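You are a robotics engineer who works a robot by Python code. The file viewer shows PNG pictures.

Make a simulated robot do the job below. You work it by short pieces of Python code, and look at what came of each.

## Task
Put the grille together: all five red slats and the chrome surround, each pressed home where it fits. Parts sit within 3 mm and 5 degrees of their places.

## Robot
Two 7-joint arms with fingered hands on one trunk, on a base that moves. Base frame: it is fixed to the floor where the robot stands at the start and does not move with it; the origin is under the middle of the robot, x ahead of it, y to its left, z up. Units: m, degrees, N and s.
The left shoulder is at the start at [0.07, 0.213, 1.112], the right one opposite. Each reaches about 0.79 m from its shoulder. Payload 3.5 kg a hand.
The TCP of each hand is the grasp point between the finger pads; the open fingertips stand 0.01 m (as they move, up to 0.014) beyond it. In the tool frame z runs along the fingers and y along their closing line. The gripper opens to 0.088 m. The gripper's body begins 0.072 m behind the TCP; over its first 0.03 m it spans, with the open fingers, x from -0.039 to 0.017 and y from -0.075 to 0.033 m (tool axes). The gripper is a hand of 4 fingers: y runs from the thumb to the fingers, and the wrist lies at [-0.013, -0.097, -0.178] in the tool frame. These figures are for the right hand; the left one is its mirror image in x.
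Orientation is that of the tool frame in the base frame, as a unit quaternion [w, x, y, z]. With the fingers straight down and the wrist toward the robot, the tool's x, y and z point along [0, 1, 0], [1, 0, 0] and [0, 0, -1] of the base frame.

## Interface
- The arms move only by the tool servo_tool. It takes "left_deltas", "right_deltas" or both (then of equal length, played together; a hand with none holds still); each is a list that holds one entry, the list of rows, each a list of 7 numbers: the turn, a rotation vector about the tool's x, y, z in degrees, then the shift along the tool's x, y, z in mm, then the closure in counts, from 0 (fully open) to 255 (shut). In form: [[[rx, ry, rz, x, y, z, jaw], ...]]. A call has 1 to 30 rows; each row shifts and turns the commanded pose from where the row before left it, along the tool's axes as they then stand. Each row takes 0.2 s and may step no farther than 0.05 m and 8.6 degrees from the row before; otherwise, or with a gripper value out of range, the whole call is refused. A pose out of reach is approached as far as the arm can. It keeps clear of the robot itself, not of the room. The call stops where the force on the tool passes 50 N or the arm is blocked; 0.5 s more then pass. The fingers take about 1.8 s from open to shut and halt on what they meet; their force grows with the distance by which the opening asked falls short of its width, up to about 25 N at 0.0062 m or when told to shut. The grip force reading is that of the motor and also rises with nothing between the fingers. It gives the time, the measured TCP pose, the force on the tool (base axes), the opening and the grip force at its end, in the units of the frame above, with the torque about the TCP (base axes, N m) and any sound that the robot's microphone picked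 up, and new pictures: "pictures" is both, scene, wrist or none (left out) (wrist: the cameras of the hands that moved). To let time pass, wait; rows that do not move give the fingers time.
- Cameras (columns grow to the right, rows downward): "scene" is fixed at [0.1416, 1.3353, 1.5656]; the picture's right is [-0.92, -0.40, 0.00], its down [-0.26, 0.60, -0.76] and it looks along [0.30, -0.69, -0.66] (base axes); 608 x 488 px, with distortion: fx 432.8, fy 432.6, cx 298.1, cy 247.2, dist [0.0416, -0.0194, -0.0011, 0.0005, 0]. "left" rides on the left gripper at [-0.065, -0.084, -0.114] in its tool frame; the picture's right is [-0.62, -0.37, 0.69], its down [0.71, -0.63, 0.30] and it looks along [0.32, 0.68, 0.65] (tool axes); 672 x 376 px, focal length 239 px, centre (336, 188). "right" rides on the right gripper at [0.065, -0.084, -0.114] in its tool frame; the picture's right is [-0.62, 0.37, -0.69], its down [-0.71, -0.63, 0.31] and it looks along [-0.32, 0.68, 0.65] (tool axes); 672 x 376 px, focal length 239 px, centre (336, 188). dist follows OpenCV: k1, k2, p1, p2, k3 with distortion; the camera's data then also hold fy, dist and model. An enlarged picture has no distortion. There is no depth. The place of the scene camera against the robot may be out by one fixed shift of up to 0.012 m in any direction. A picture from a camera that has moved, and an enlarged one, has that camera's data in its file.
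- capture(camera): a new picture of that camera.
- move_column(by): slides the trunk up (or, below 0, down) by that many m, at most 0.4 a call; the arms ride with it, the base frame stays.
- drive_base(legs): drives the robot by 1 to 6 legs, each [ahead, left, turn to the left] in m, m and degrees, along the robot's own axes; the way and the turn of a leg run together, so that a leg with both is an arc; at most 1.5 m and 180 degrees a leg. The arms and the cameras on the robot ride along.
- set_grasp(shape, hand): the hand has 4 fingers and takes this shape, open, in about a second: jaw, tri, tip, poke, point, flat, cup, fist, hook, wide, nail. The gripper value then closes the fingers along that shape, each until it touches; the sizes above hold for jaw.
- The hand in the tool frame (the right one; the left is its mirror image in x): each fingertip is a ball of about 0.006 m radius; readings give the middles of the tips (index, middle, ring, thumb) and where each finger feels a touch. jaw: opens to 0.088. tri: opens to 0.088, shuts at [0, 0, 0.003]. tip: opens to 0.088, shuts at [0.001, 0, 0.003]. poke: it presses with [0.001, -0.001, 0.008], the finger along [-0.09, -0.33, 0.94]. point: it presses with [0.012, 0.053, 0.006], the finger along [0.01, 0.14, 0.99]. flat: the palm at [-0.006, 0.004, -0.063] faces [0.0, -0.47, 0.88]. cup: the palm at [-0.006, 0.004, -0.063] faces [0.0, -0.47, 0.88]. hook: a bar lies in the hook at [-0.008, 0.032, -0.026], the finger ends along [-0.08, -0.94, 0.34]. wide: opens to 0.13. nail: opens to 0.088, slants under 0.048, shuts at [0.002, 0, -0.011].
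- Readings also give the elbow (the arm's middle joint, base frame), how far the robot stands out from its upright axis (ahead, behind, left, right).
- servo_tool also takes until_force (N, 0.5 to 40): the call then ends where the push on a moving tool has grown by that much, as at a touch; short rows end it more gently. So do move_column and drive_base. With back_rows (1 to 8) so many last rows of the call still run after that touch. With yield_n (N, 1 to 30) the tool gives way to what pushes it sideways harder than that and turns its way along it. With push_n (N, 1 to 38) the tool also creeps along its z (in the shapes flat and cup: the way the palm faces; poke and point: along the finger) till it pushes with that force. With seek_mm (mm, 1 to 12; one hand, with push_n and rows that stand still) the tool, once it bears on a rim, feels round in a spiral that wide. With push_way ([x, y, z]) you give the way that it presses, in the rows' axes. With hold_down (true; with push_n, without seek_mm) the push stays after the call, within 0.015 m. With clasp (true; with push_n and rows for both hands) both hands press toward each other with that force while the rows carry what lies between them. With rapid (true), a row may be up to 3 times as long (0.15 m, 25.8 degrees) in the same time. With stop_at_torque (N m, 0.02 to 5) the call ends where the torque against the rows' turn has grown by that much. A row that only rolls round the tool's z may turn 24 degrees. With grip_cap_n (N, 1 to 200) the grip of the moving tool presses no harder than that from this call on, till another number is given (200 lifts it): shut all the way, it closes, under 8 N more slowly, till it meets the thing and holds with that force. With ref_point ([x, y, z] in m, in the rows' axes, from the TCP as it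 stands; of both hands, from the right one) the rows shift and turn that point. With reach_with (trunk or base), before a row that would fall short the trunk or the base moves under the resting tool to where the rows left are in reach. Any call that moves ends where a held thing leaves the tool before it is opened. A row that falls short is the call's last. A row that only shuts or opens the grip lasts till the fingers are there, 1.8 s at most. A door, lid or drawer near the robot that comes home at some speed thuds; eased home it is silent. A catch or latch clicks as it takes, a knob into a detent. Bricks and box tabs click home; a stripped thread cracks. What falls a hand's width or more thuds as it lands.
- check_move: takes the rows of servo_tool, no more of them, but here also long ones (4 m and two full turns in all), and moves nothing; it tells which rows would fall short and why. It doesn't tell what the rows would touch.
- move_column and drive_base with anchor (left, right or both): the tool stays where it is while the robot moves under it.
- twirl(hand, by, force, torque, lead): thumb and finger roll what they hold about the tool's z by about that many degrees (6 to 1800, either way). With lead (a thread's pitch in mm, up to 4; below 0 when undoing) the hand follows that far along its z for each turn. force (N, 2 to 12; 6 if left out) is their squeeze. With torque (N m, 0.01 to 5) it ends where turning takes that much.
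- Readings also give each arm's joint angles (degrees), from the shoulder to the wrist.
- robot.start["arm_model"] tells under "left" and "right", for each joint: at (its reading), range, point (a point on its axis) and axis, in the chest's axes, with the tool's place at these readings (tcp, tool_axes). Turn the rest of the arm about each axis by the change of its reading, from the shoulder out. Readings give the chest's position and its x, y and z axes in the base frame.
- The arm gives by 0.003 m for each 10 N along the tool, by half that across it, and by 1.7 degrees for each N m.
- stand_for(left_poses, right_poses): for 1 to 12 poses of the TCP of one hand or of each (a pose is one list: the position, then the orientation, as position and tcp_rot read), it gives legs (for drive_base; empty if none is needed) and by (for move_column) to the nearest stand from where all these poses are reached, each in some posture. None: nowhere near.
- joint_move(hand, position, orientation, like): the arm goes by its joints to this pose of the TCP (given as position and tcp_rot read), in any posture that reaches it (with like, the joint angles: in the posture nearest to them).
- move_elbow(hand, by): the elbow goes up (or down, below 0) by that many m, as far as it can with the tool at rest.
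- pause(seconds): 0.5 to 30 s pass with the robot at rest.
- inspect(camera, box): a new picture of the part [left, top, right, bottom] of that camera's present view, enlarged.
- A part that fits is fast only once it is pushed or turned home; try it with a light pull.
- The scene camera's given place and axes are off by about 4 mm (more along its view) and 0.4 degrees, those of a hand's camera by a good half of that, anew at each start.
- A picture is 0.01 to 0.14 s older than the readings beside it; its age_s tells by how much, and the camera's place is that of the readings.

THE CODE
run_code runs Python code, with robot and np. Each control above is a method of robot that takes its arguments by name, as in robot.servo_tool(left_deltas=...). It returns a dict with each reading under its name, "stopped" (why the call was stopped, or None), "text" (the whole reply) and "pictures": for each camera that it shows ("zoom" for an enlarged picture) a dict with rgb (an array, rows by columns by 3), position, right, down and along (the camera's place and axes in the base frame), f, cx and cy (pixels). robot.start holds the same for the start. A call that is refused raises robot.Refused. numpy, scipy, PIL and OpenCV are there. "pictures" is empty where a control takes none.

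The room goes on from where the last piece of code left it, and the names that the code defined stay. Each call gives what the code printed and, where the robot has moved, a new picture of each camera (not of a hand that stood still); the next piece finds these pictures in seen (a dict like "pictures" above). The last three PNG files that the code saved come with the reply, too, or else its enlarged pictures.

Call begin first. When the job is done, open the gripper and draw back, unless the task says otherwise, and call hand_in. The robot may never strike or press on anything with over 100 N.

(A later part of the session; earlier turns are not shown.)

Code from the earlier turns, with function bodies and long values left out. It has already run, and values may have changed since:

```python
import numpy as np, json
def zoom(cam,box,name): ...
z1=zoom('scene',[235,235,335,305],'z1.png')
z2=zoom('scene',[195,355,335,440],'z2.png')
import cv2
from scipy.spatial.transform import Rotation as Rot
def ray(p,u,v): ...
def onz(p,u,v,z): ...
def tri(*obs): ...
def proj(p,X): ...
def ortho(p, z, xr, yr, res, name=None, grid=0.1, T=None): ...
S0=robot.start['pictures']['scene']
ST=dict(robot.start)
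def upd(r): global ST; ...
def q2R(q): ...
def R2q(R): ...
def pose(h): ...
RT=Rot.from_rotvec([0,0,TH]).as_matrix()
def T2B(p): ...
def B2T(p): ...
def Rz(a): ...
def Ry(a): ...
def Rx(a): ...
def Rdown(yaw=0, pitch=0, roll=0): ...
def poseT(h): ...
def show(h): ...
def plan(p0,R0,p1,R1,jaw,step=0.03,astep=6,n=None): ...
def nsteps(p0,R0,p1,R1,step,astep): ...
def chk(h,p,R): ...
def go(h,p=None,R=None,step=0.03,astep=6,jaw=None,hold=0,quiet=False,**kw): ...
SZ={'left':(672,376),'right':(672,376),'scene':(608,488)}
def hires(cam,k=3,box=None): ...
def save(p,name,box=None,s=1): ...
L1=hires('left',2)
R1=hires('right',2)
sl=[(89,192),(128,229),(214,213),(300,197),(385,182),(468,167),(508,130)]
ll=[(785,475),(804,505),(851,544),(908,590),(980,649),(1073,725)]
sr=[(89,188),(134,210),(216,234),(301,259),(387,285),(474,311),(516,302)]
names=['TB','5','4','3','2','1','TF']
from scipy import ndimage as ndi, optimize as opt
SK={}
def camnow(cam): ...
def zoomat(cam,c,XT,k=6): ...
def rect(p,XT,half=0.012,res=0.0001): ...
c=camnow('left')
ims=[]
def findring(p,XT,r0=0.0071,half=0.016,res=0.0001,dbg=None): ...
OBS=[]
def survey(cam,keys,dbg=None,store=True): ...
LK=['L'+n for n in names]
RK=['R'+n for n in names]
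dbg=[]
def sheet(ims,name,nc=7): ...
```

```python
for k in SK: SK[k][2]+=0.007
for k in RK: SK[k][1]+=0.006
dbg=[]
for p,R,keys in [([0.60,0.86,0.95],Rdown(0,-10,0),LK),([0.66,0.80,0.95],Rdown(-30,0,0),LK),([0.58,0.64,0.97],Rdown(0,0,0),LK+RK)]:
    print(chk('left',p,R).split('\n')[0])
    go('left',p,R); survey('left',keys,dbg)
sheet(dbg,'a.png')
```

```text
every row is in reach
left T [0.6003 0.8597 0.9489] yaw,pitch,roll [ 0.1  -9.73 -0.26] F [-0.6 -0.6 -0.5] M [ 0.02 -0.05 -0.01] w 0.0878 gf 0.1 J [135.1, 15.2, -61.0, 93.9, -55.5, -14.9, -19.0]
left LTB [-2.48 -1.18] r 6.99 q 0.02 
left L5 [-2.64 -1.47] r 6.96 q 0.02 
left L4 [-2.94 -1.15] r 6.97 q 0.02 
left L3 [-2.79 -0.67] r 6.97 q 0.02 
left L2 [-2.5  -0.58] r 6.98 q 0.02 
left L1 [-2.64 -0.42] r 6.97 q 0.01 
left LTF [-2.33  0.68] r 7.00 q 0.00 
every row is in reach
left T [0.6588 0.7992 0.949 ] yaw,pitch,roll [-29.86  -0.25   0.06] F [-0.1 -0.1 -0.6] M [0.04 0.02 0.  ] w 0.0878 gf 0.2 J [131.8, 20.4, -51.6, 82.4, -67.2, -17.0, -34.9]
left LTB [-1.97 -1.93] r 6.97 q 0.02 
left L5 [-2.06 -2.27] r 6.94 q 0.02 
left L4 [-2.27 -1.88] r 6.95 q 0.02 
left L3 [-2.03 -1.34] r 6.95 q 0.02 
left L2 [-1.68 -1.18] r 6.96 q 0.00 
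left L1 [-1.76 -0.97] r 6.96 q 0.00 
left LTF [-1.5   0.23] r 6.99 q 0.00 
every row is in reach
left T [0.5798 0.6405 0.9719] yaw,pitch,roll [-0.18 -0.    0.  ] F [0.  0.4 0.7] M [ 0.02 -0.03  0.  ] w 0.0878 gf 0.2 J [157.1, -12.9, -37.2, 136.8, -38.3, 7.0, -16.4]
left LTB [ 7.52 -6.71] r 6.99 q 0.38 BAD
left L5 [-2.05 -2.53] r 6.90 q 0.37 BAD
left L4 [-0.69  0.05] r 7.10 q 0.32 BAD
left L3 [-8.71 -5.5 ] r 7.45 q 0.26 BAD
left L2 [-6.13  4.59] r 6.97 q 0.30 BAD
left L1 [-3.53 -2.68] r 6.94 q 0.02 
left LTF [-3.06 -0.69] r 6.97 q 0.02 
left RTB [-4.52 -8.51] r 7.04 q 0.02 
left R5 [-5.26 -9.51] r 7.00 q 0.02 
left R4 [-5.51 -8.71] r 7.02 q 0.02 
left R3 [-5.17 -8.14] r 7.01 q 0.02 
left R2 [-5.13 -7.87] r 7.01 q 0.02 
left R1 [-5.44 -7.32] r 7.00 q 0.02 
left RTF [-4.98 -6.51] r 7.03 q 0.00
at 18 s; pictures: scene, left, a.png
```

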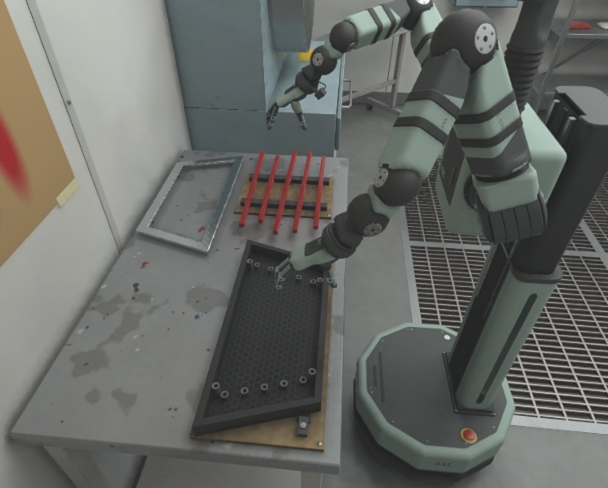

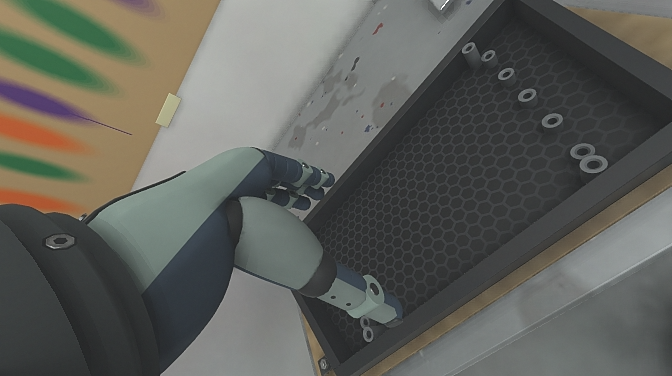

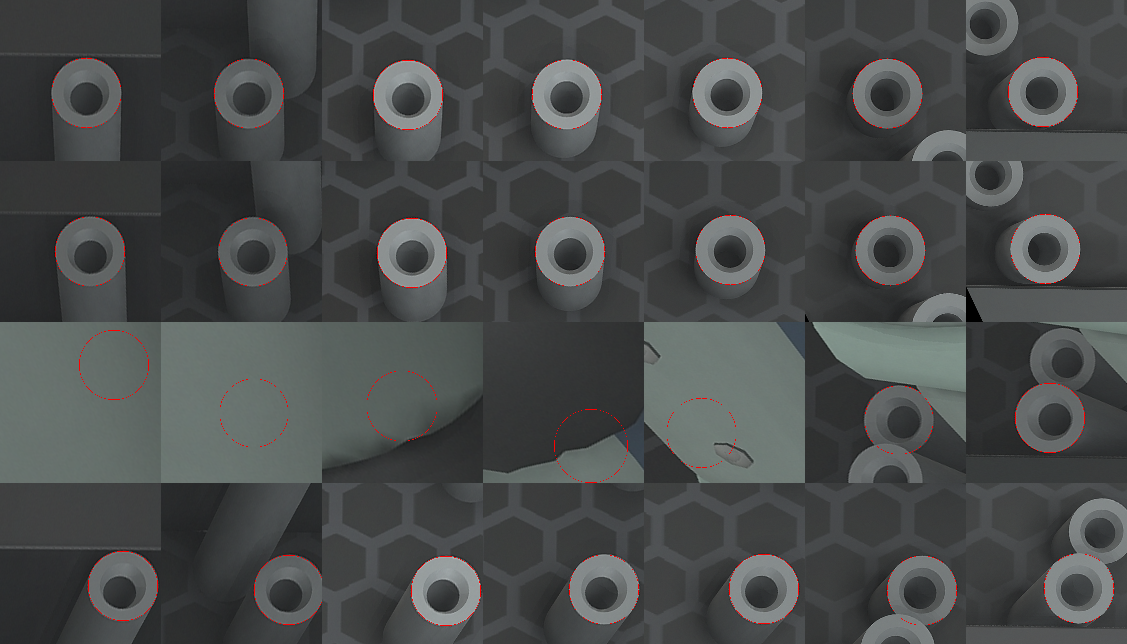

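```python
for k in RK: SK[k][:2]+=[-0.005,-0.008]
for k in LK: SK[k][:2]+=[-0.002,-0.001]
dbg=[]
for p,R,keys in [([0.66,0.52,0.93],Rdown(-20,10,0),RK),([0.66,0.62,0.93],Rdown(0,0,0),RK+['L1','LTF']),([0.66,0.72,0.95],Rdown(-35,0,10),RK+LK)]:
    print(chk('left',p,R).split('\n')[0])
    go('left',p,R); survey('left',keys,dbg)
go('left',[0.55,0.85,1.05],Rdown())
for p,R,keys in [([0.66,0.36,0.98],Rdown(15,0,0),RK),([0.60,0.30,0.96],Rdown(10,-5,0),RK)]:
    print(chk('right',p,R).split('\n')[0])
    go('right',p,R); survey('right',keys,dbg)
sheet(dbg,'a.png')
```

```text
every row is in reach
left T [0.6586 0.5202 0.9302] yaw,pitch,roll [-19.95  10.15  -0.07] F [-0.   0.3  0. ] M [ 0.   -0.02 -0.02] w 0.0878 gf 0.1 J [146.1, -10.8, -15.5, 126.3, -34.9, 23.3, -20.5]
left RTB [0.22 1.06] r 6.96 q 0.02 
left R5 [-0.28 -0.13] r 6.94 q 0.02 
left R4 [-0.16  0.59] r 6.94 q 0.00 
left R3 [0.52 1.07] r 6.94 q 0.00 
left R2 [0.9  1.24] r 6.94 q 0.00 
left R1 [0.9 1.7] r 6.94 q 0.02 
left RTF [1.36 2.7 ] r 6.96 q 0.02 
every row is in reach
left T [0.6611 0.6201 0.9284] yaw,pitch,roll [-0.02 -0.07  0.09] F [ 0.3 -0.9  0.6] M [ 0.02  0.03 -0.03] w 0.0878 gf 0.2 J [145.7, -8.5, -23.7, 120.6, -25.5, 9.2, -4.5]
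left RTB [-0.25  0.08] r 6.99 q 0.00 
left R5 [-0.71 -0.89] r 6.97 q 0.00 
left R4 [-0.75 -0.18] r 6.97 q 0.02 
left R3 [-0.23  0.3 ] r 6.97 q 0.00 
left R2 [-0.04  0.51] r 6.97 q 0.02 
every row is in reach
left T [0.6597 0.7202 0.9515] yaw,pitch,roll [-35.15   0.18   9.7 ] F [ 0.  -0.5 -0.3] M [0.02 0.02 0.01] w 0.0878 gf 0.0 J [143.8, 11.0, -38.7, 106.4, -46.5, -8.5, -53.6]
left LTB [-2.13  7.67] r 6.71 q 0.25 BAD
left L5 [ 2.95 -3.06] r 9.29 q 0.12 BAD
left L4 [-2.13 -2.17] r 6.92 q 0.02 
left L3 [-1.72 -1.56] r 6.93 q 0.02 
left L2 [-1.25 -1.33] r 6.94 q 0.02 
left L1 [-1.26 -1.07] r 6.95 q 0.02 
left LTF [-0.84  0.4 ] r 6.98 q 0.00 
left T [0.55   0.8508 1.0513] yaw,pitch,roll [ 0.23 -0.02  0.41] F [-0.4  0.   0.3] M [-0.01  0.    0.  ] w 0.0878 gf 0.1 J [157.9, 11.0, -68.0, 107.4, -54.1, -20.6, -29.2]
every row is in reach
right T [0.6602 0.3615 0.9817] yaw,pitch,roll [15.03  0.36  0.06] F [-0.7  0.4 -0.1] M [0.02 0.02 0.  ] w 0.0876 gf 0.0 J [136.4, 8.9, 55.3, 107.9, 46.6, 1.3, -6.1]
right RTB [-5.24  3.69] r 6.96 q 0.02 
right R5 [-5.45  2.28] r 6.94 q 0.02 
right R4 [-5.22  2.96] r 6.96 q 0.02 
right R3 [-4.47  3.41] r 6.96 q 0.02 
right R2 [-4.06  3.58] r 6.96 q 0.02 
right R1 [-4.05  4.04] r 6.95 q 0.02 
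every row is in reach
right T [0.5995 0.2983 0.9596] yaw,pitch,roll [ 9.79 -5.21  0.2 ] F [0.3 0.1 0. ] M [0.   0.   0.01] w 0.0876 gf 0.1 J [139.7, 17.8, 54.5, 124.6, 50.7, 2.6, 2.5]
right RTB [-4.92  3.48] r 6.99 q 0.02 
right R5 [-5.41  1.97] r 6.96 q 0.03 
right R4 [-5.12  2.95] r 6.99 q 0.02 
right R3 [-4.36  3.72] r 6.98 q 0.00 
right R2 [-3.95  4.2 ] r 6.99 q 0.02 
right R1 [-3.95  5.  ] r 6.99 q 0.02 
right RTF [-3.36  6.6 ] r 7.01 q 0.00
at 29 s; pictures: scene, right, left, a.png
```

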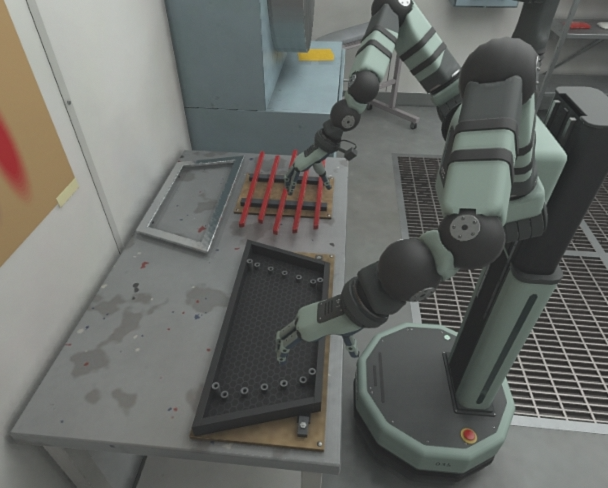

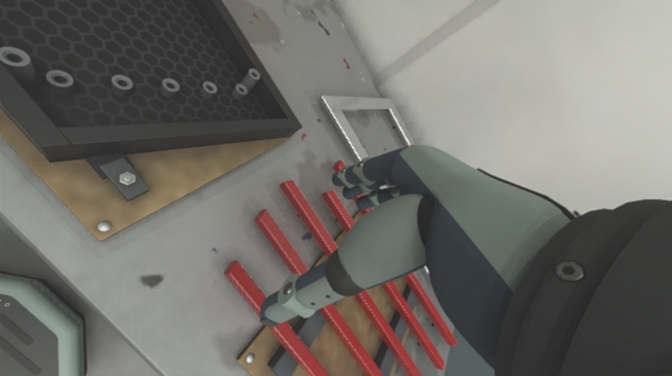

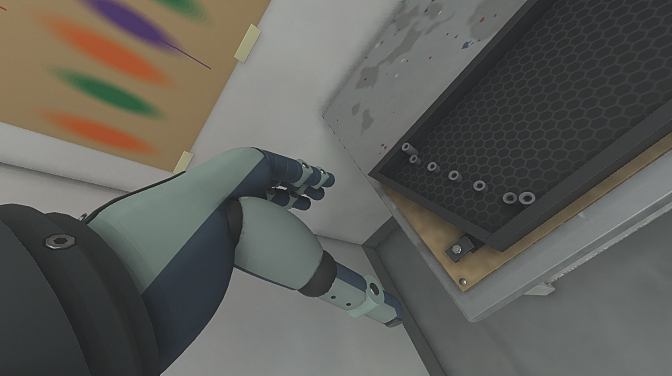

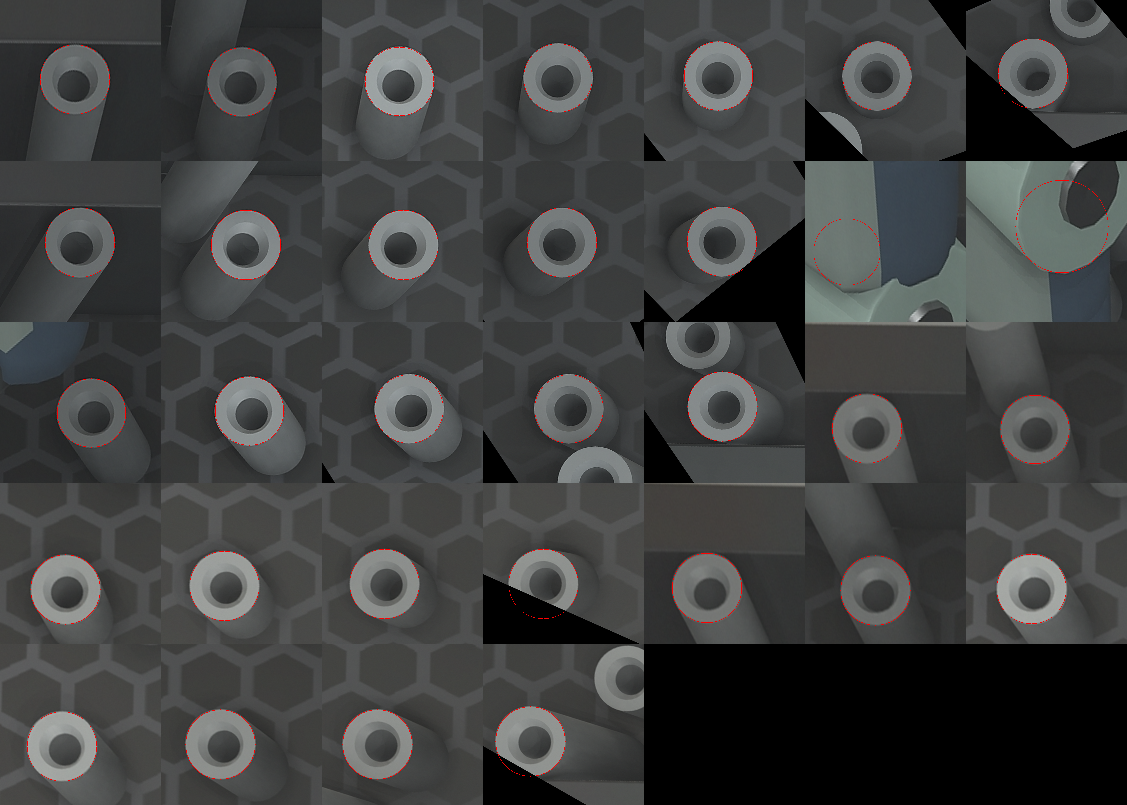

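```python
dbg=[]
go('right',[0.66,0.25,1.0],Rdown(-15,0,0)); survey('right',RK,dbg)
for n in LK+RK:
    X=SK[n]+np.array([0.002,0.0,-0.007])
    p=zoomat('scene',S0,X); Xf,r,q=findring(p,X,dbg=dbg); print(n,(Xf-X)*1000,r,q)
    if q<0.2 and abs(r-7.05)<0.4:
        u,v=proj(p,T2B(Xf)); OBS.append(('scene',n,{a:b for a,b in p.items() if a!='rgb'},u,v))
sheet(dbg,'a.png')
CAL={c:np.zeros(6) for c in('left','right','scene')}
def corr(p,c=None,extra=None):
    c=CAL[p['cam']] if c is None else c
    if extra is not None: c=c+extra
    A=np.stack([p['right'],p['down'],p['along']],1).astype(float)
    U,_,Vt=np.linalg.svd(A); A=U@Vt
    q=dict(p); q['position']=np.array(p['position'])+A@c[:3]
    A=A@Rot.from_rotvec(c[3:]).as_matrix()
    q['right'],q['down'],q['along']=A.T
    return q
def bundle():
    keys=sorted(SK); cams=['left','right','scene']
    views=sorted(set((o[0],tuple(np.round(o[2]['position'],4))) for o in OBS if o[0]!='scene'))
    vi=[views.index((o[0],tuple(np.round(o[2]['position'],4)))) if o[0]!='scene' else -1 for o in OBS]
    def un(x): 
        n=len(keys)*3
        return x[:n].reshape(-1,3),x[n:n+18].reshape(3,6),x[n+18:].reshape(-1,6)
    def f(x):
        P,C,V=un(x); r=[]
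        for (cam,n,p,u,v),j in zip(OBS,vi):
            q=corr(p,C[cams.index(cam)],V[j] if j>=0 else None)
            r+=list((proj(q,T2B(P[keys.index(n)]))-[u,v])/(0.7 if cam!='scene' else 0.5))
        for i,c in enumerate(cams):
            r+=list(C[i,:3]/(0.0025 if c!='scene' else 0.008))+list(C[i,3:]/np.radians(0.25 if c!='scene' else 0.4))
        r+=list((V[:,:3]/0.0002).ravel())+list((V[:,3:]/np.radians(0.06)).ravel())
        for i,k in enumerate(keys):
            r.append((P[i,2]-P[keys.index('LTB' if 'T' in k else 'L3'),2])/0.0001)
        return np.array(r)
    x0=np.concatenate([np.array([SK[k] for k in keys]).ravel(),np.zeros(18+6*len(views))])
    s=opt.least_squares(f,x0,x_scale=1e-3,loss='soft_l1',f_scale=2)
    P,C,V=un(s.x); cov=np.linalg.inv(s.jac.T@s.jac); sd=np.sqrt(np.diag(cov)); sP,sC,_=un(sd)
    print('rms',np.sqrt(np.mean(s.fun[:2*len(OBS)]**2)))
    for i,k in enumerate(keys): SK[k]=P[i].copy(); print(k,P[i],sP[i]*1000)
    for i,c in enumerate(cams): CAL[c]=C[i].copy(); print(c,C[i,:3]*1000,np.degrees(C[i,3:]),'sd',sC[i,:3]*1000,np.degrees(sC[i,3:]))
    print(np.c_[V[:,:3]*1000,np.degrees(V[:,3:])].round(2))
bundle()
```

```text
right T [0.6617 0.251  1.0004] yaw,pitch,roll [-15.     0.     0.16] F [ 0.2  0.  -0.1] M [ 0.01 -0.    0.01] w 0.0876 gf 0.0 J [142.9, 13.9, 50.5, 113.4, 60.5, -2.6, 16.3]
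right RTB [-0.2   5.52] r 7.02 q 0.00 
right R5 [-0.49  3.89] r 7.00 q 0.00 
LTB [0.1492 0.6537 0.    ] 7.043788987310192 0.024279548116419393
L5 [0.4429 0.8565 0.    ] 7.006406470233987 0.023748099754612895
L4 [-0.0693  0.8535  0.    ] 7.0163551332019205 0.02473221906961811
L3 [-0.0789  0.9506  0.    ] 7.014906170225035 0.02350952363994807
L2 [0.0091 0.7185 0.    ] 7.0193113887422545 0.023955676786870585
L1 [-0.0806  0.6362  0.    ] 7.014024304633257 0.023873762860289107
LTF [0.1232 0.9953 0.    ] 7.02941628084736 0.023676140651903665
RTB [3.4298 1.5435 0.    ] 7.054980427464689 0.02549686684953727
R5 [3.2765 1.0649 0.    ] 7.031774951093535 0.025719498042973757
R4 [3.0715 1.4361 0.    ] 7.029203211150409 0.025932332791978752
R3 [3.2941 1.6004 0.    ] 7.015986254286919 0.02522209253818417
R2 [3.2292 1.6842 0.    ] 7.032439469283205 0.024445139005721473
R1 [2.8163 1.8712 0.    ] 7.017339699899319 0.02465982506462723
RTF [3.0031 1.7191 0.    ] 7.050067381958558 0.02498503339686451
rms 0.24092612003580527
L1 [0.5791 0.7594 0.8269] [0.5028 0.5384 1.2586]
L2 [0.6153 0.7701 0.8269] [0.5155 0.5389 1.26  ]
L3 [0.6514 0.7809 0.8269] [0.532  0.545  1.2573]
L4 [0.6876 0.7916 0.8269] [0.5562 0.5558 1.2611]
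L5 [0.7237 0.8023 0.8269] [0.587  0.5715 1.26  ]
LTB [0.74   0.7956 0.8432] [0.5912 0.5682 1.2488]
LTF [0.5625 0.7501 0.8432] [0.4973 0.5326 1.2466]
R1 [0.5754 0.492  0.8269] [0.524  0.5412 1.2578]
R2 [0.6112 0.4803 0.8269] [0.5452 0.5391 1.2573]
R3 [0.6471 0.4685 0.8269] [0.5737 0.5426 1.2585]
R4 [0.6829 0.4568 0.8269] [0.609  0.5508 1.2599]
R5 [0.7187 0.445  0.8269] [0.6493 0.5616 1.26  ]
RTB [0.7353 0.4513 0.8432] [0.6695 0.5562 1.2526]
RTF [0.559  0.5018 0.8432] [0.5171 0.5375 1.2488]
left [ 2.8375 -1.6186  0.3162] [-0.0745 -0.2257  0.1526] sd [0.9828 0.5153 0.9191] [0.076  0.0899 0.0651]
right [3.2201 1.2786 3.0234] [-0.1122  0.4535 -0.4395] sd [1.1038 1.0245 1.1865] [0.1335 0.1869 0.1404]
scene [-0.7522 -3.2145 -0.8429] [0.0916 0.322  0.3113] sd [1.6006 1.6822 1.3703] [0.0792 0.0948 0.0758]
[[-0.03  0.39  0.11 -0.09 -0.05  0.19]
 [ 0.15 -0.13 -0.1   0.03  0.08 -0.04]
 [ 0.06 -0.03 -0.19 -0.03  0.04 -0.03]
 [ 0.08 -0.04  0.41 -0.04 -0.    0.01]
 [-0.35  0.11  0.23  0.03 -0.16  0.08]
 [ 0.07 -0.09  0.04  0.04  0.02 -0.03]
 [ 0.11 -0.16 -0.7   0.03  0.06 -0.07]
 [-0.16  0.04 -0.01  0.01 -0.05 -0.01]
 [ 0.02 -0.01  0.27  0.06  0.11 -0.08]
 [ 0.06 -0.03 -0.17 -0.06 -0.02  0.09]
 [-0.06  0.05 -0.05 -0.01 -0.04 -0.03]]
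at 31 s; pictures: scene, right, a.png
```

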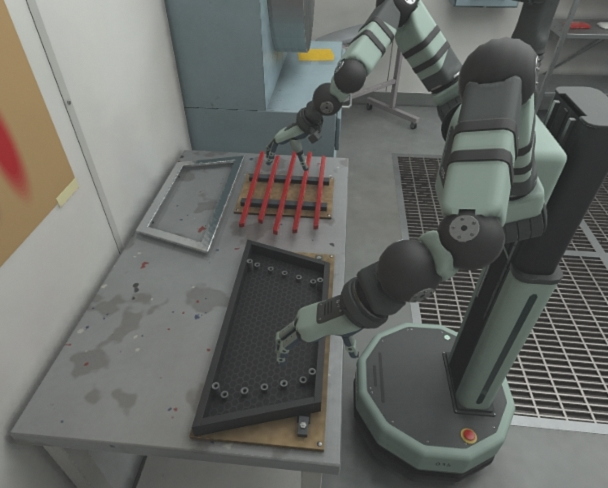

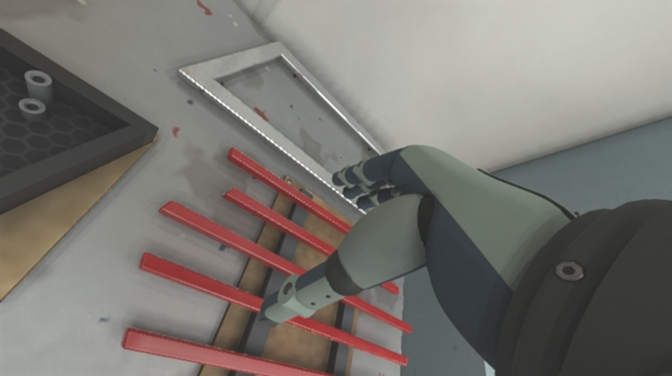

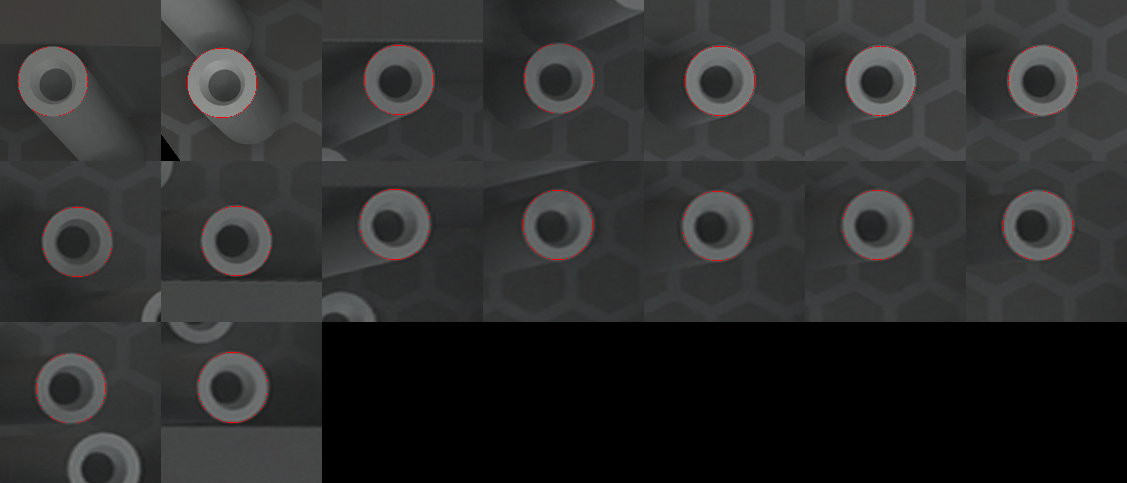

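```python
print(chk('right',[0.50,0.10,0.90],Rdown(0,15,0)).split('\n')[0])
go('right',[0.52,0.15,1.0],Rdown(0,10,0))
go('right',[0.50,0.10,0.90],Rdown(0,15,0))
R2=hires('right',3,[0,0,448,376])
save(R2,'a.png')
```

```text
right hand would fall short: row 3, 4, 5, 6 (row 3: joint 4 at its end (1 is at the shoulder); short by 0.005 m and 0.0 degrees; the last pose is in reach with the trunk moved by 0.15 m; with reach_with the robot looks for a place from which the rows are in reach)
right T [0.5733 0.1859 1.0011] yaw,pitch,roll [-5.66  6.07  0.32] F [-0.4 -0.4 -0.6] M [0.   0.01 0.  ] w 0.0876 gf 0.0 J [149.6, 35.9, 55.6, 144.1, 68.0, 10.5, 16.6]
right T [0.574  0.1872 1.0001] yaw,pitch,roll [-5.49  6.05  0.15] F [ 0.1 -0.6 -0.4] M [-0.02  0.01  0.02] w 0.0876 gf 0.1 J [145.2, 37.9, 61.0, 143.8, 72.9, 10.5, 16.3]
at 34 s; pictures: scene, right, a.png
```

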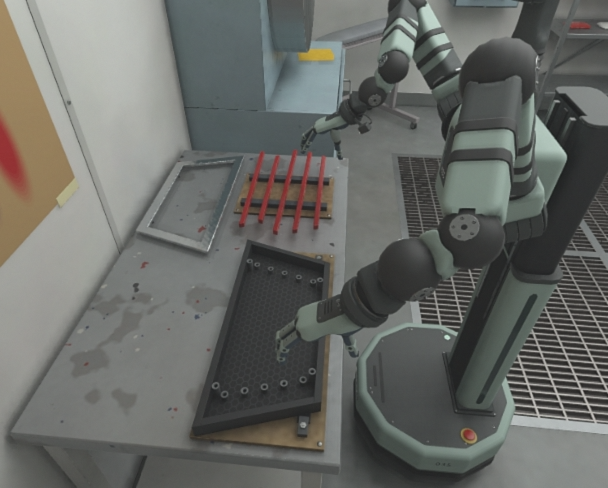

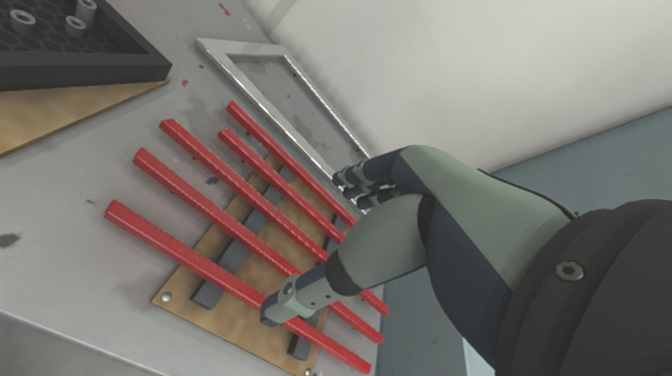

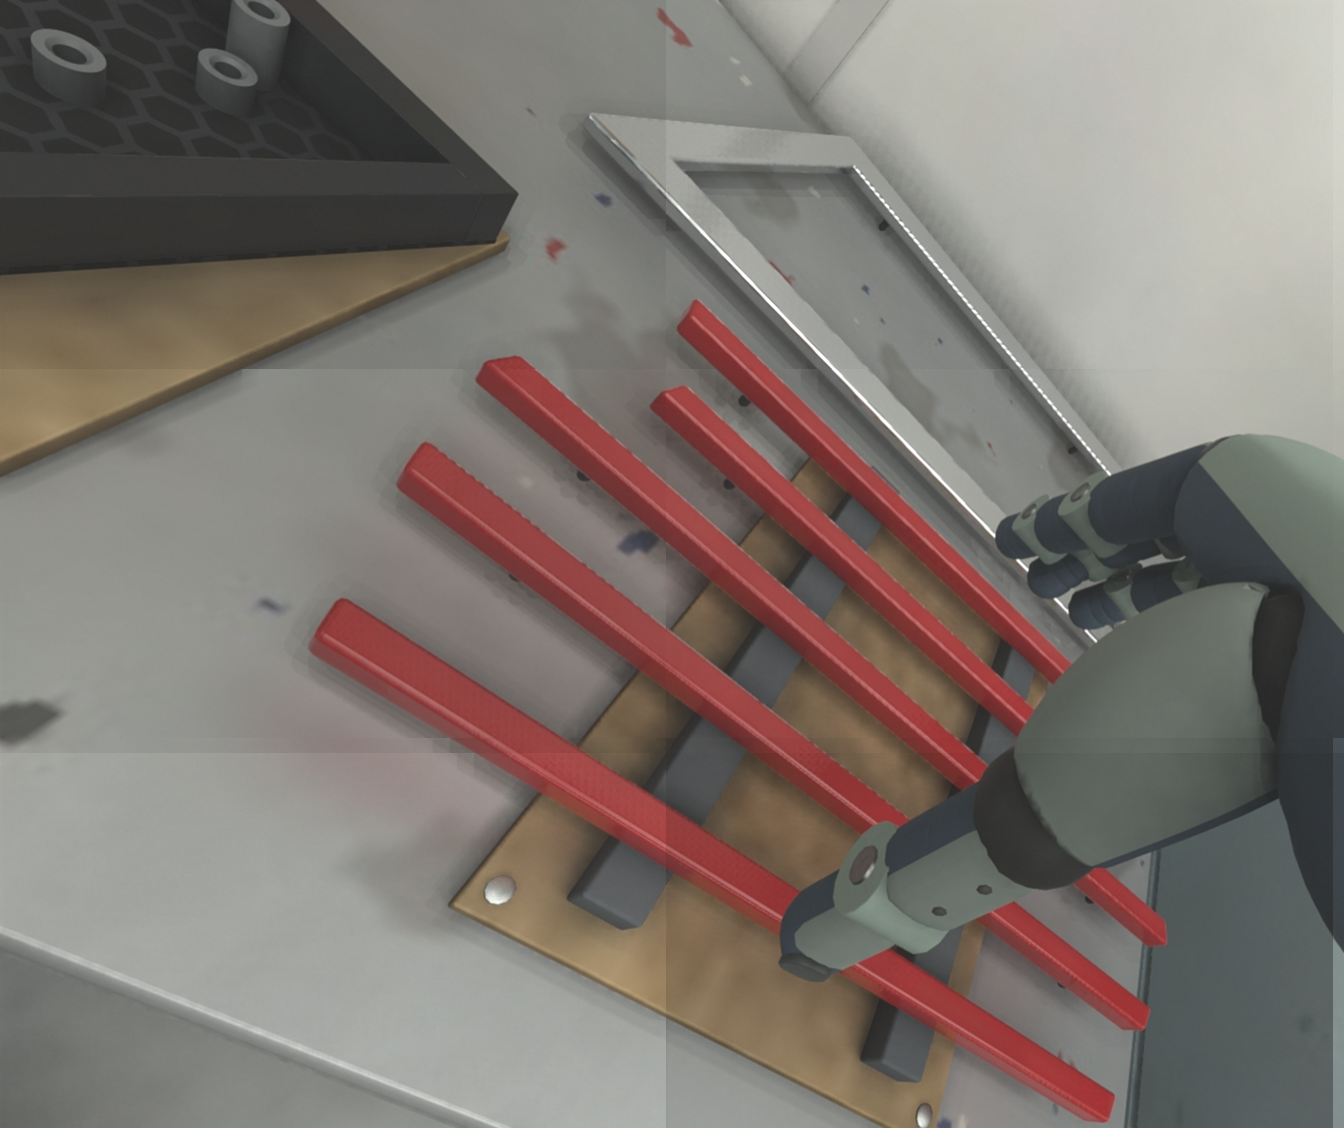

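```python
def orthoT(p,z,ar,br,res,name=None,grid=0.02): return ortho(corr(p),z,ar,br,res,name,grid,T=T2B)
orthoT(R2,0.835,[0.55,0.82],[0.24,0.38],0.00025,'a.png')
SH=hires('scene',6,[232,143,338,240])
orthoT(SH,0.835,[0.55,0.82],[-0.16,0.38],0.0004,'b.png',0.05)
save(SH,'c.png',s=2)
```

```text
at 34 s; pictures: a.png, b.png, c.png
```

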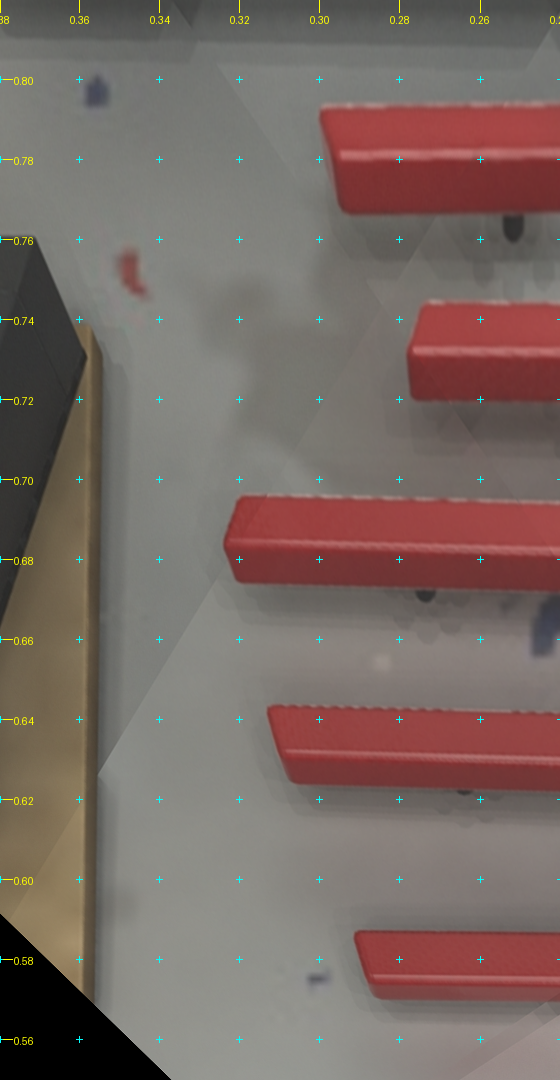

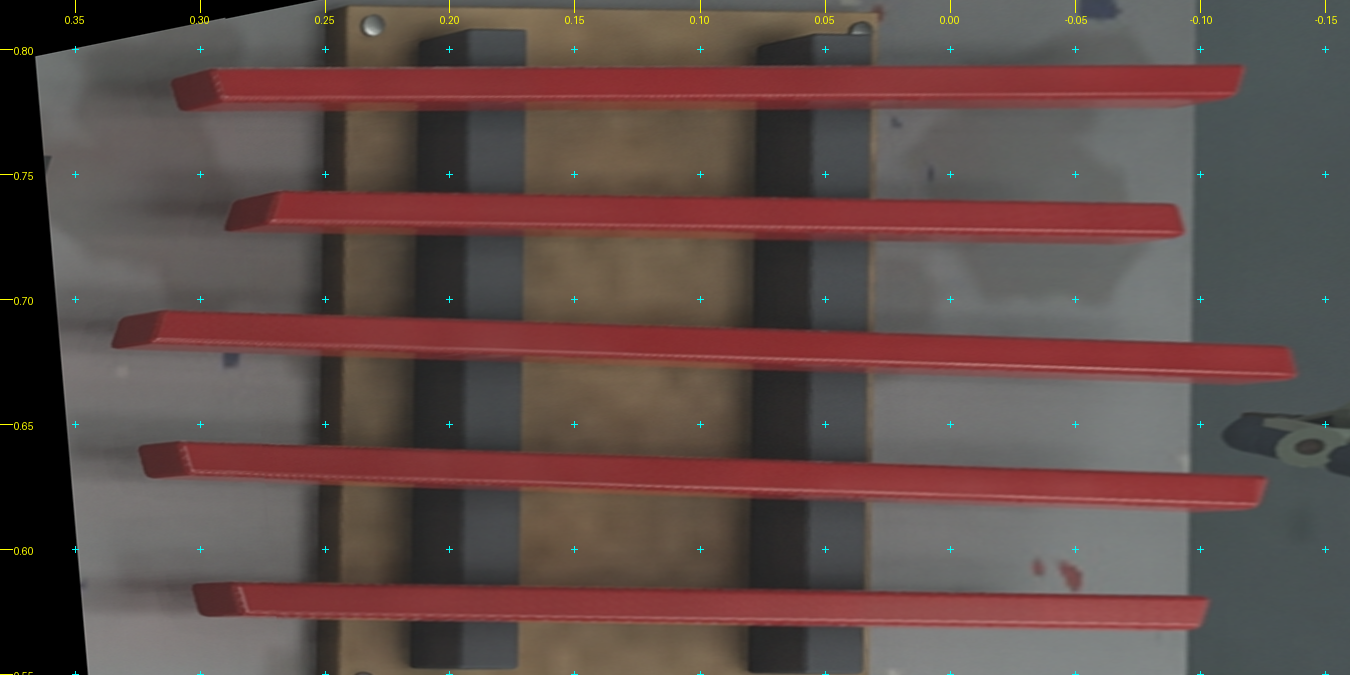

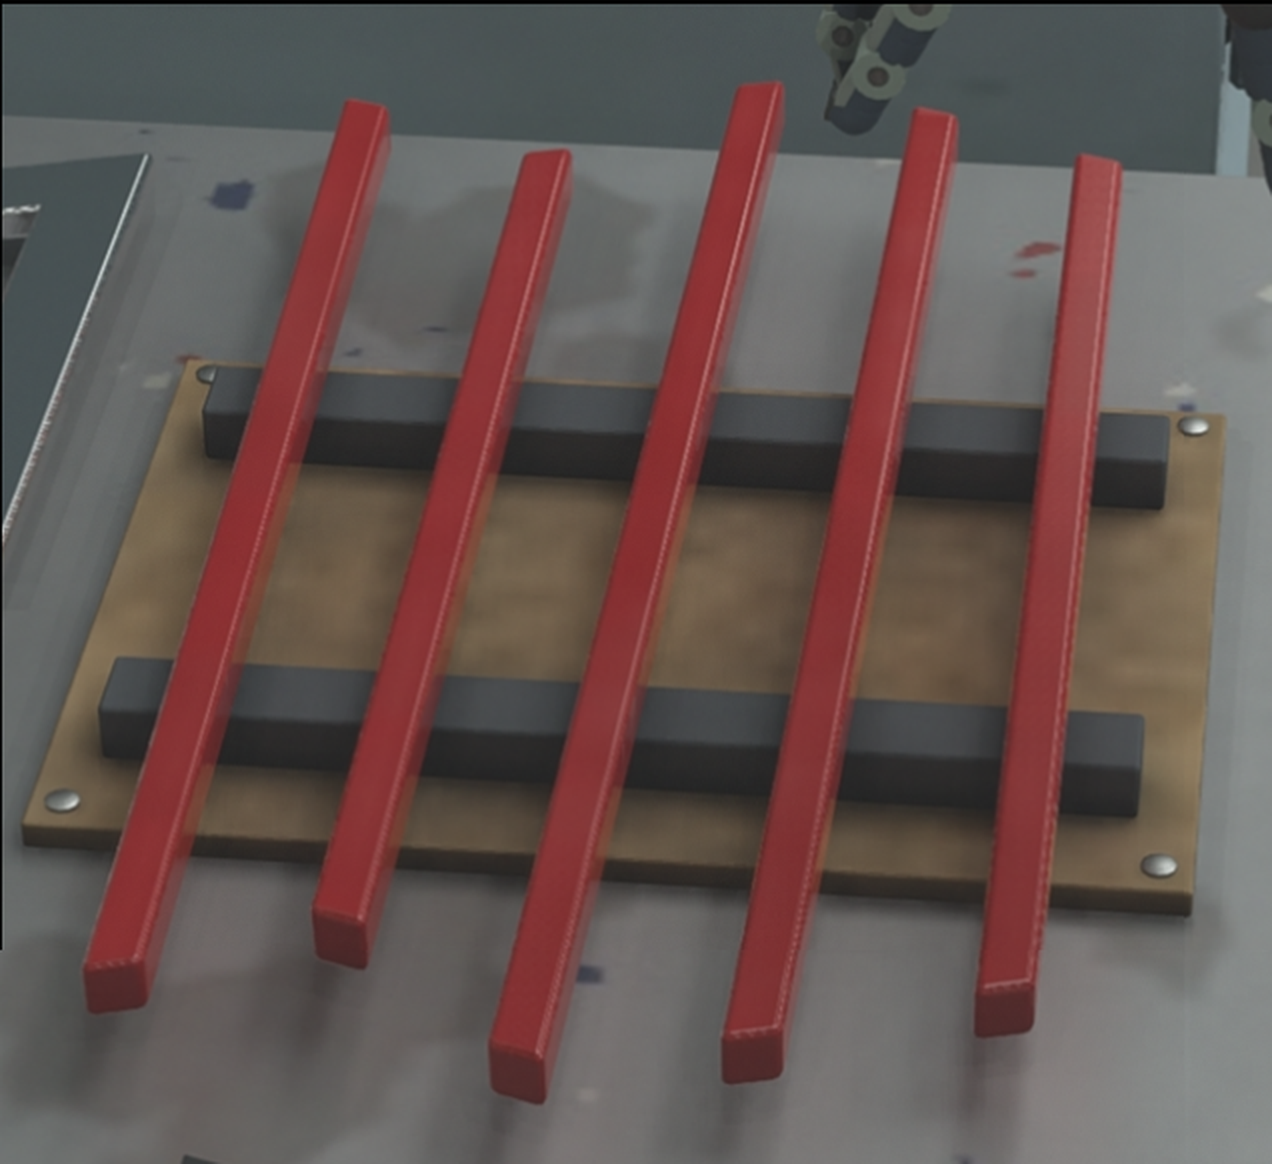

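```python
from skimage import measure
```

```text
Traceback (most recent call last):
  File "code16", line 2, in <module>
    from skimage import measure
ModuleNotFoundError: No module named 'skimage'
at 34 s; pictures: none, as the robot has not moved
```

```python
SL=np.tan(np.radians(17.35))
_sp=np.array([[np.cos(t)*np.cos(u),np.cos(t)*np.sin(u),np.sin(t)] for t in np.radians([-90,-60,-30,0,30,60,90]) for u in np.radians(np.arange(0,360,30))])
DIM=dict(w=0.013,h=0.014,r=0.0015)
def slat_pts(L,w=None,h=None,r=None):
    # slat frame: x across (long edge at +x), y along, z up, origin at the middle
    w=w or DIM['w'];h=h or DIM['h'];r=r or DIM['r']
    V=np.array([[sx*(w/2-r),sy*(L/2-r*1.048+sx*(w/2-r)*SL),sz*(h/2-r)] for sx in(-1,1) for sy in(-1,1) for sz in(-1,1)])
    return (V[:,None,:]+r*_sp[None]).reshape(-1,3)
def redness(rgb):
    f=rgb.astype(np.float32); return (f[...,0]-np.maximum(f[...,1],f[...,2]))/(f[...,0]+10)
def rededges(p,thr=0.33,step=2):
    f=cv2.GaussianBlur(p['rgb'],(0,0),0.8); rd=redness(f)
    m=(rd>thr).astype(np.uint8); m=cv2.morphologyEx(m,cv2.MORPH_CLOSE,np.ones((5,5),np.uint8))
    cs,_=cv2.findContours(m,cv2.RETR_EXTERNAL,cv2.CHAIN_APPROX_NONE)
    E=[c[::step,0,:] for c in cs if cv2.contourArea(c)>400]
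    if not E: return np.zeros((0,2))
    E=np.vstack(E).astype(float); H,W=m.shape
    return E[(E[:,0]>3)&(E[:,1]>3)&(E[:,0]<W-4)&(E[:,1]<H-4)]
def hulldist(uv,E):
    idx=cv2.convexHull(uv.astype(np.float32),returnPoints=False)[:,0]; P=uv[idx]
    D=np.roll(P,-1,0)-P; ln=np.linalg.norm(D,axis=1); ok=ln>1e-3; P=P[ok];D=D[ok]/ln[ok,None]
    N=np.stack([D[:,1],-D[:,0]],1)
    if ((P.mean(0)-P[0])@N[0])>0: N=-N
    return (E@N.T-(P*N).sum(1)).max(1)+0.5
def slat_uv(pc,c,R,L,**k):
    return proj(pc,T2B(slat_pts(L,**k)@R.T+c))
RACK={'A':[0.578,0.094,-0.8,0.385],'B':[0.630,0.094,-1.9,0.429],'C':[0.681,0.094,178,0.452],'D':[0.734,0.094,179,0.362],'E':[0.786,0.094,0.2,0.407]}
views=[(corr(p),rededges(p)) for p in (R1,R2,SH)]
def fitrack(gate):
    ks=list(RACK); x0=np.array([RACK[k] for k in ks]).ravel(); x0=np.r_[x0,ZR,DIM['w'],DIM['h']]
    sel={}
    for i,k in enumerate(ks):
        a,b,y,L=RACK[k]
        for j,(pc,E) in enumerate(views):
            d=hulldist(slat_uv(pc,np.array([a,b,ZR]),Rz(y),L),E); sel[i,j]=E[np.abs(d)<gate]
    def f(x):
        r=[]
        for i,k in enumerate(ks):
            a,b,y,L=x[4*i:4*i+4]
            for j,(pc,E) in enumerate(views):
                if len(sel[i,j]): r.append(hulldist(slat_uv(pc,np.array([a,b,x[-3]]),Rz(y),L,w=x[-2],h=x[-1]),sel[i,j]))
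        return np.concatenate(r)
    s=opt.least_squares(f,x0,x_scale=np.r_[np.tile([1e-3,1e-3,.2,1e-3],5),1e-3,1e-3,1e-3],loss='soft_l1',diff_step=None)
    for i,k in enumerate(ks): RACK[k]=list(s.x[4*i:4*i+4])
    DIM['w'],DIM['h']=s.x[-2:]
    print(np.median(np.abs(s.fun)),s.x[-3:]); return s.x[-3]
ZR=0.831
for g in (20,10,5): ZR=fitrack(g)
for k in RACK: print(k,np.array(RACK[k]))
```

```text
0.9116462009101722 [0.8321 0.0132 0.0145]
0.8963276676105352 [0.8321 0.0132 0.0146]
0.8542277524849169 [0.8322 0.0132 0.0146]
A [ 0.5774  0.0978 -0.7158  0.3839]
B [ 0.6292  0.0968 -1.6116  0.4289]
C [  0.6811   0.0959 178.5033   0.4519]
D [  0.7332   0.0956 179.5605   0.3614]
E [0.7851 0.0943 0.576  0.4067]
at 34 s; pictures: none, as the robot has not moved
```

```python
AM=robot.start['arm_model']
def fk(h,q,full=False):
    m=AM[h]; R=np.eye(3); t=np.zeros(3); pts=[];axs=[]
    for i in range(7):
        ax=np.array(m['axis'][i]); ax=ax/np.linalg.norm(ax); p=np.array(m['point'][i])
        pts.append(R@p+t); axs.append(R@ax)
        Ri=Rot.from_rotvec(ax*np.radians(q[i]-m['at'][i])).as_matrix()
        t=t+R@(p-Ri@p); R=R@Ri
    P=R@np.array(m['tcp'])+t; A=R@np.array(m['tool_axes']).T
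    return (P,A,np.array(pts),np.array(axs)) if full else (P,A)
def chest():
    return B2T(ST['chest position']), RT.T@np.array(ST['chest axes']).T
for h in('left','right'):
    P,A=fk(h,ST[h+'_joint angles']); c,C=chest(); print(c+C@P,poseT(h)[0],np.degrees(Rot.from_matrix((C@A).T@poseT(h)[1]).magnitude()))
def ik(h,p,R,base=None,q0=None,tries=8,rng=np.random.default_rng(0)):
    if base is None: c,C=chest()
    else: c=np.array([base[0],base[1],base[3]]); C=Rz(base[2])
    pc=C.T@(np.array(p)-c); Rc=C.T@R
    lo,hi=np.array(AM[h]['range']).T; sols=[]
    for t in range(tries):
        q=np.array(q0,float) if (q0 is not None and t==0) else lo+(hi-lo)*(0.15+0.7*rng.random(7))
        for it in range(60):
            P,A,pts,axs=fk(h,q,True); e=np.r_[pc-P,0.3*Rot.from_matrix(Rc@A.T).as_rotvec()]
            if np.linalg.norm(e)<2e-4: break
            J=np.vstack([np.cross(axs,P-pts).T,0.3*axs.T])
            dq=J.T@np.linalg.solve(J@J.T+1e-4*np.eye(6),e)
            at=((q<=lo+1e-6)&(dq<0))|((q>=hi-1e-6)&(dq>0))
            if at.any():
                J[:,at]=0; dq=J.T@np.linalg.solve(J@J.T+1e-4*np.eye(6),e)
            dq=np.degrees(dq); dq*=min(1,25/np.abs(dq).max()); q=np.clip(q+dq,lo,hi)
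        if np.linalg.norm(e)<1e-3: sols.append(q)
    return sols
def tolist(p,R): return [float(v) for v in T2B(p)]+R2q(RT@R)
for h in('right','left'):
    for yaw in (-120,-90,-60,60,90,120,150,180):
        r=robot.stand_for(**{h+'_poses':[tolist([0.68,0.096,0.833],Rdown(yaw))]})
        s=ik(h,[0.68,0.096,0.833],Rdown(yaw))
        print(h,yaw,r['text'][:120].replace('\n',' '),len(s),np.round(s[0]) if s else '')
```

```text
[0.5475 0.8496 1.0516] [0.5506 0.8516 1.0509] 0.2256397748661761
[0.5722 0.1857 1.0009] [0.574  0.1872 1.0001] 0.2678696140757649
right -120 legs: [[0.075, 0.0, 0.0]] by: 0.0 4 [103.  -4.  22.  53.  84. -44.  67.]
right -90 legs: [] by: 0.0 7 [108.  10.  42.  77.  84. -10.  59.]
right -60 legs: [] by: 0.0 6 [125.  -2.  13. 102.  43.  -4.  57.]
right 60 legs: [] by: 0.0 2 [  91.   59.   79.   88.   47.  -19. -115.]
right 90 legs: [[0.075, 0.0, 0.0]] by: 0.0 3 [  83.   44.   97.   58.   80.  -31. -164.]
right 120 legs: [[0.075, 0.0, 0.0]] by: 0.0 7 [ 91.  10.  20.  23.  79. -99. 154.]
right 150 legs: [[0.075, -0.075, 0.0]] by: -0.1 8 [101.  10.  13.  43.  35. -92. 172.]
right 180 legs: [[0.075, 0.0, 0.0]] by: -0.1 7 [  94.   -5.  -10.   32.   50. -104.  127.]
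left -120 legs: [[0.075, -0.15, 0.0], [0.0, 0.0, -15.0]] by: 0.0 0 
left -90 legs: [[0.075, -0.15, 0.0]] by: 0.0 0 
left -60 legs: [[0.075, -0.15, 0.0]] by: 0.0 0 
left 60 legs: [[0.075, -0.3, 0.0]] by: 0.0 0 
left 90 legs: [[0.075, -0.225, 0.0], [0.0, 0.0, -15.0]] by: 0.0 0 
left 120 legs: [[0.075, -0.375, 0.0]] by: 0.0 0 
left 150 legs: [[0.075, -0.3, 0.0], [0.0, 0.0, -15.0]] by: 0.0 0 
left 180 legs: [[0.075, -0.3, 0.0], [0.0, 0.0, -15.0]] by: 0.0 0
at 34 s; pictures: scene
```

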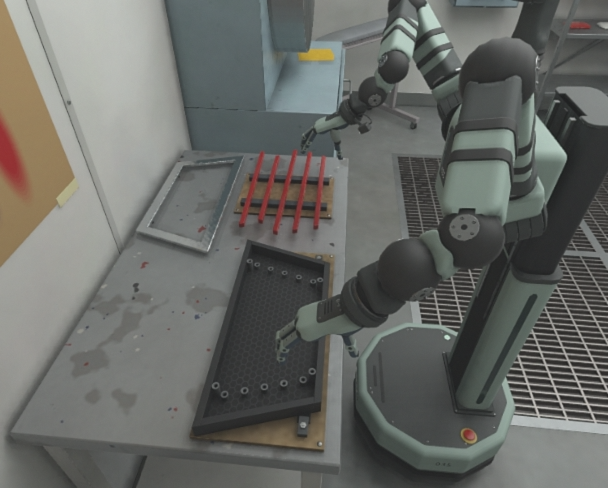

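```python
def baseT():
    x,y,hd=ST['robot x, y, heading']; p=B2T([x,y,0]); return p[0],p[1],hd-18
def drive_to(a,b,hd=0,**kw):
    a0,b0,h0=baseT(); d=Rz(h0).T@np.array([a-a0,b-b0,0])
    legs=[[float(d[0]),float(d[1]),0]]
    if abs(hd-h0)>0.5: legs.append([0,0,float(hd-h0)])
    r=upd(robot.drive_base(legs=legs,**kw)); print('base',np.round(baseT(),4),r['stopped']); return r
go('right',[0.64,0.12,1.0],Rdown())
go('left',[0.50,0.80,1.05],Rdown())
drive_to(0.19,0.53)
show('right');show('left')
for p in [[0.577,0.097,0.833],[0.785,0.097,0.833],[0.577,0.625,0.85],[0.72,0.625,0.85]]:
    print(p,chk('right',p,Rdown()).split('\n')[0])
```

```text
right T [0.6404 0.1219 0.9992] yaw,pitch,roll [ 0.07  0.16 -0.03] F [ 0.3  0.7 -0.2] M [ 0.04 -0.01 -0.01] w 0.0876 gf 0.0 J [142.8, 51.6, 52.3, 122.9, 63.3, 5.2, -23.1]
left T [0.5013 0.7996 1.0494] yaw,pitch,roll [0.23 0.09 0.07] F [ 0.3  0.1 -0.2] M [ 0.02 -0.02  0.  ] w 0.0878 gf 0.1 J [155.8, 0.5, -79.3, 123.7, -64.8, -17.7, -35.4]
base [0.1961 0.5343 0.2   ] None
right T [0.6774 0.296  1.0003] yaw,pitch,roll [ 0.23  0.16 -0.03] F [ 0.1  1.2 -0.1] M [ 0.   -0.02 -0.02] w 0.0876 gf 0.0 J [142.7, 51.5, 52.3, 122.9, 63.3, 5.4, -23.1]
left T [0.537  0.9757 1.0489] yaw,pitch,roll [ 0.23 -0.12 -0.23] F [-0.1  0.   0.7] M [-0.02 -0.   -0.01] w 0.0878 gf 0.1 J [155.7, 0.6, -79.1, 123.6, -64.7, -17.8, -35.3]
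[0.577, 0.097, 0.833] every row is in reach
[0.785, 0.097, 0.833] every row is in reach
[0.577, 0.625, 0.85] every row is in reach
[0.72, 0.625, 0.85] every row is in reach
at 38 s; pictures: scene, right, left
```

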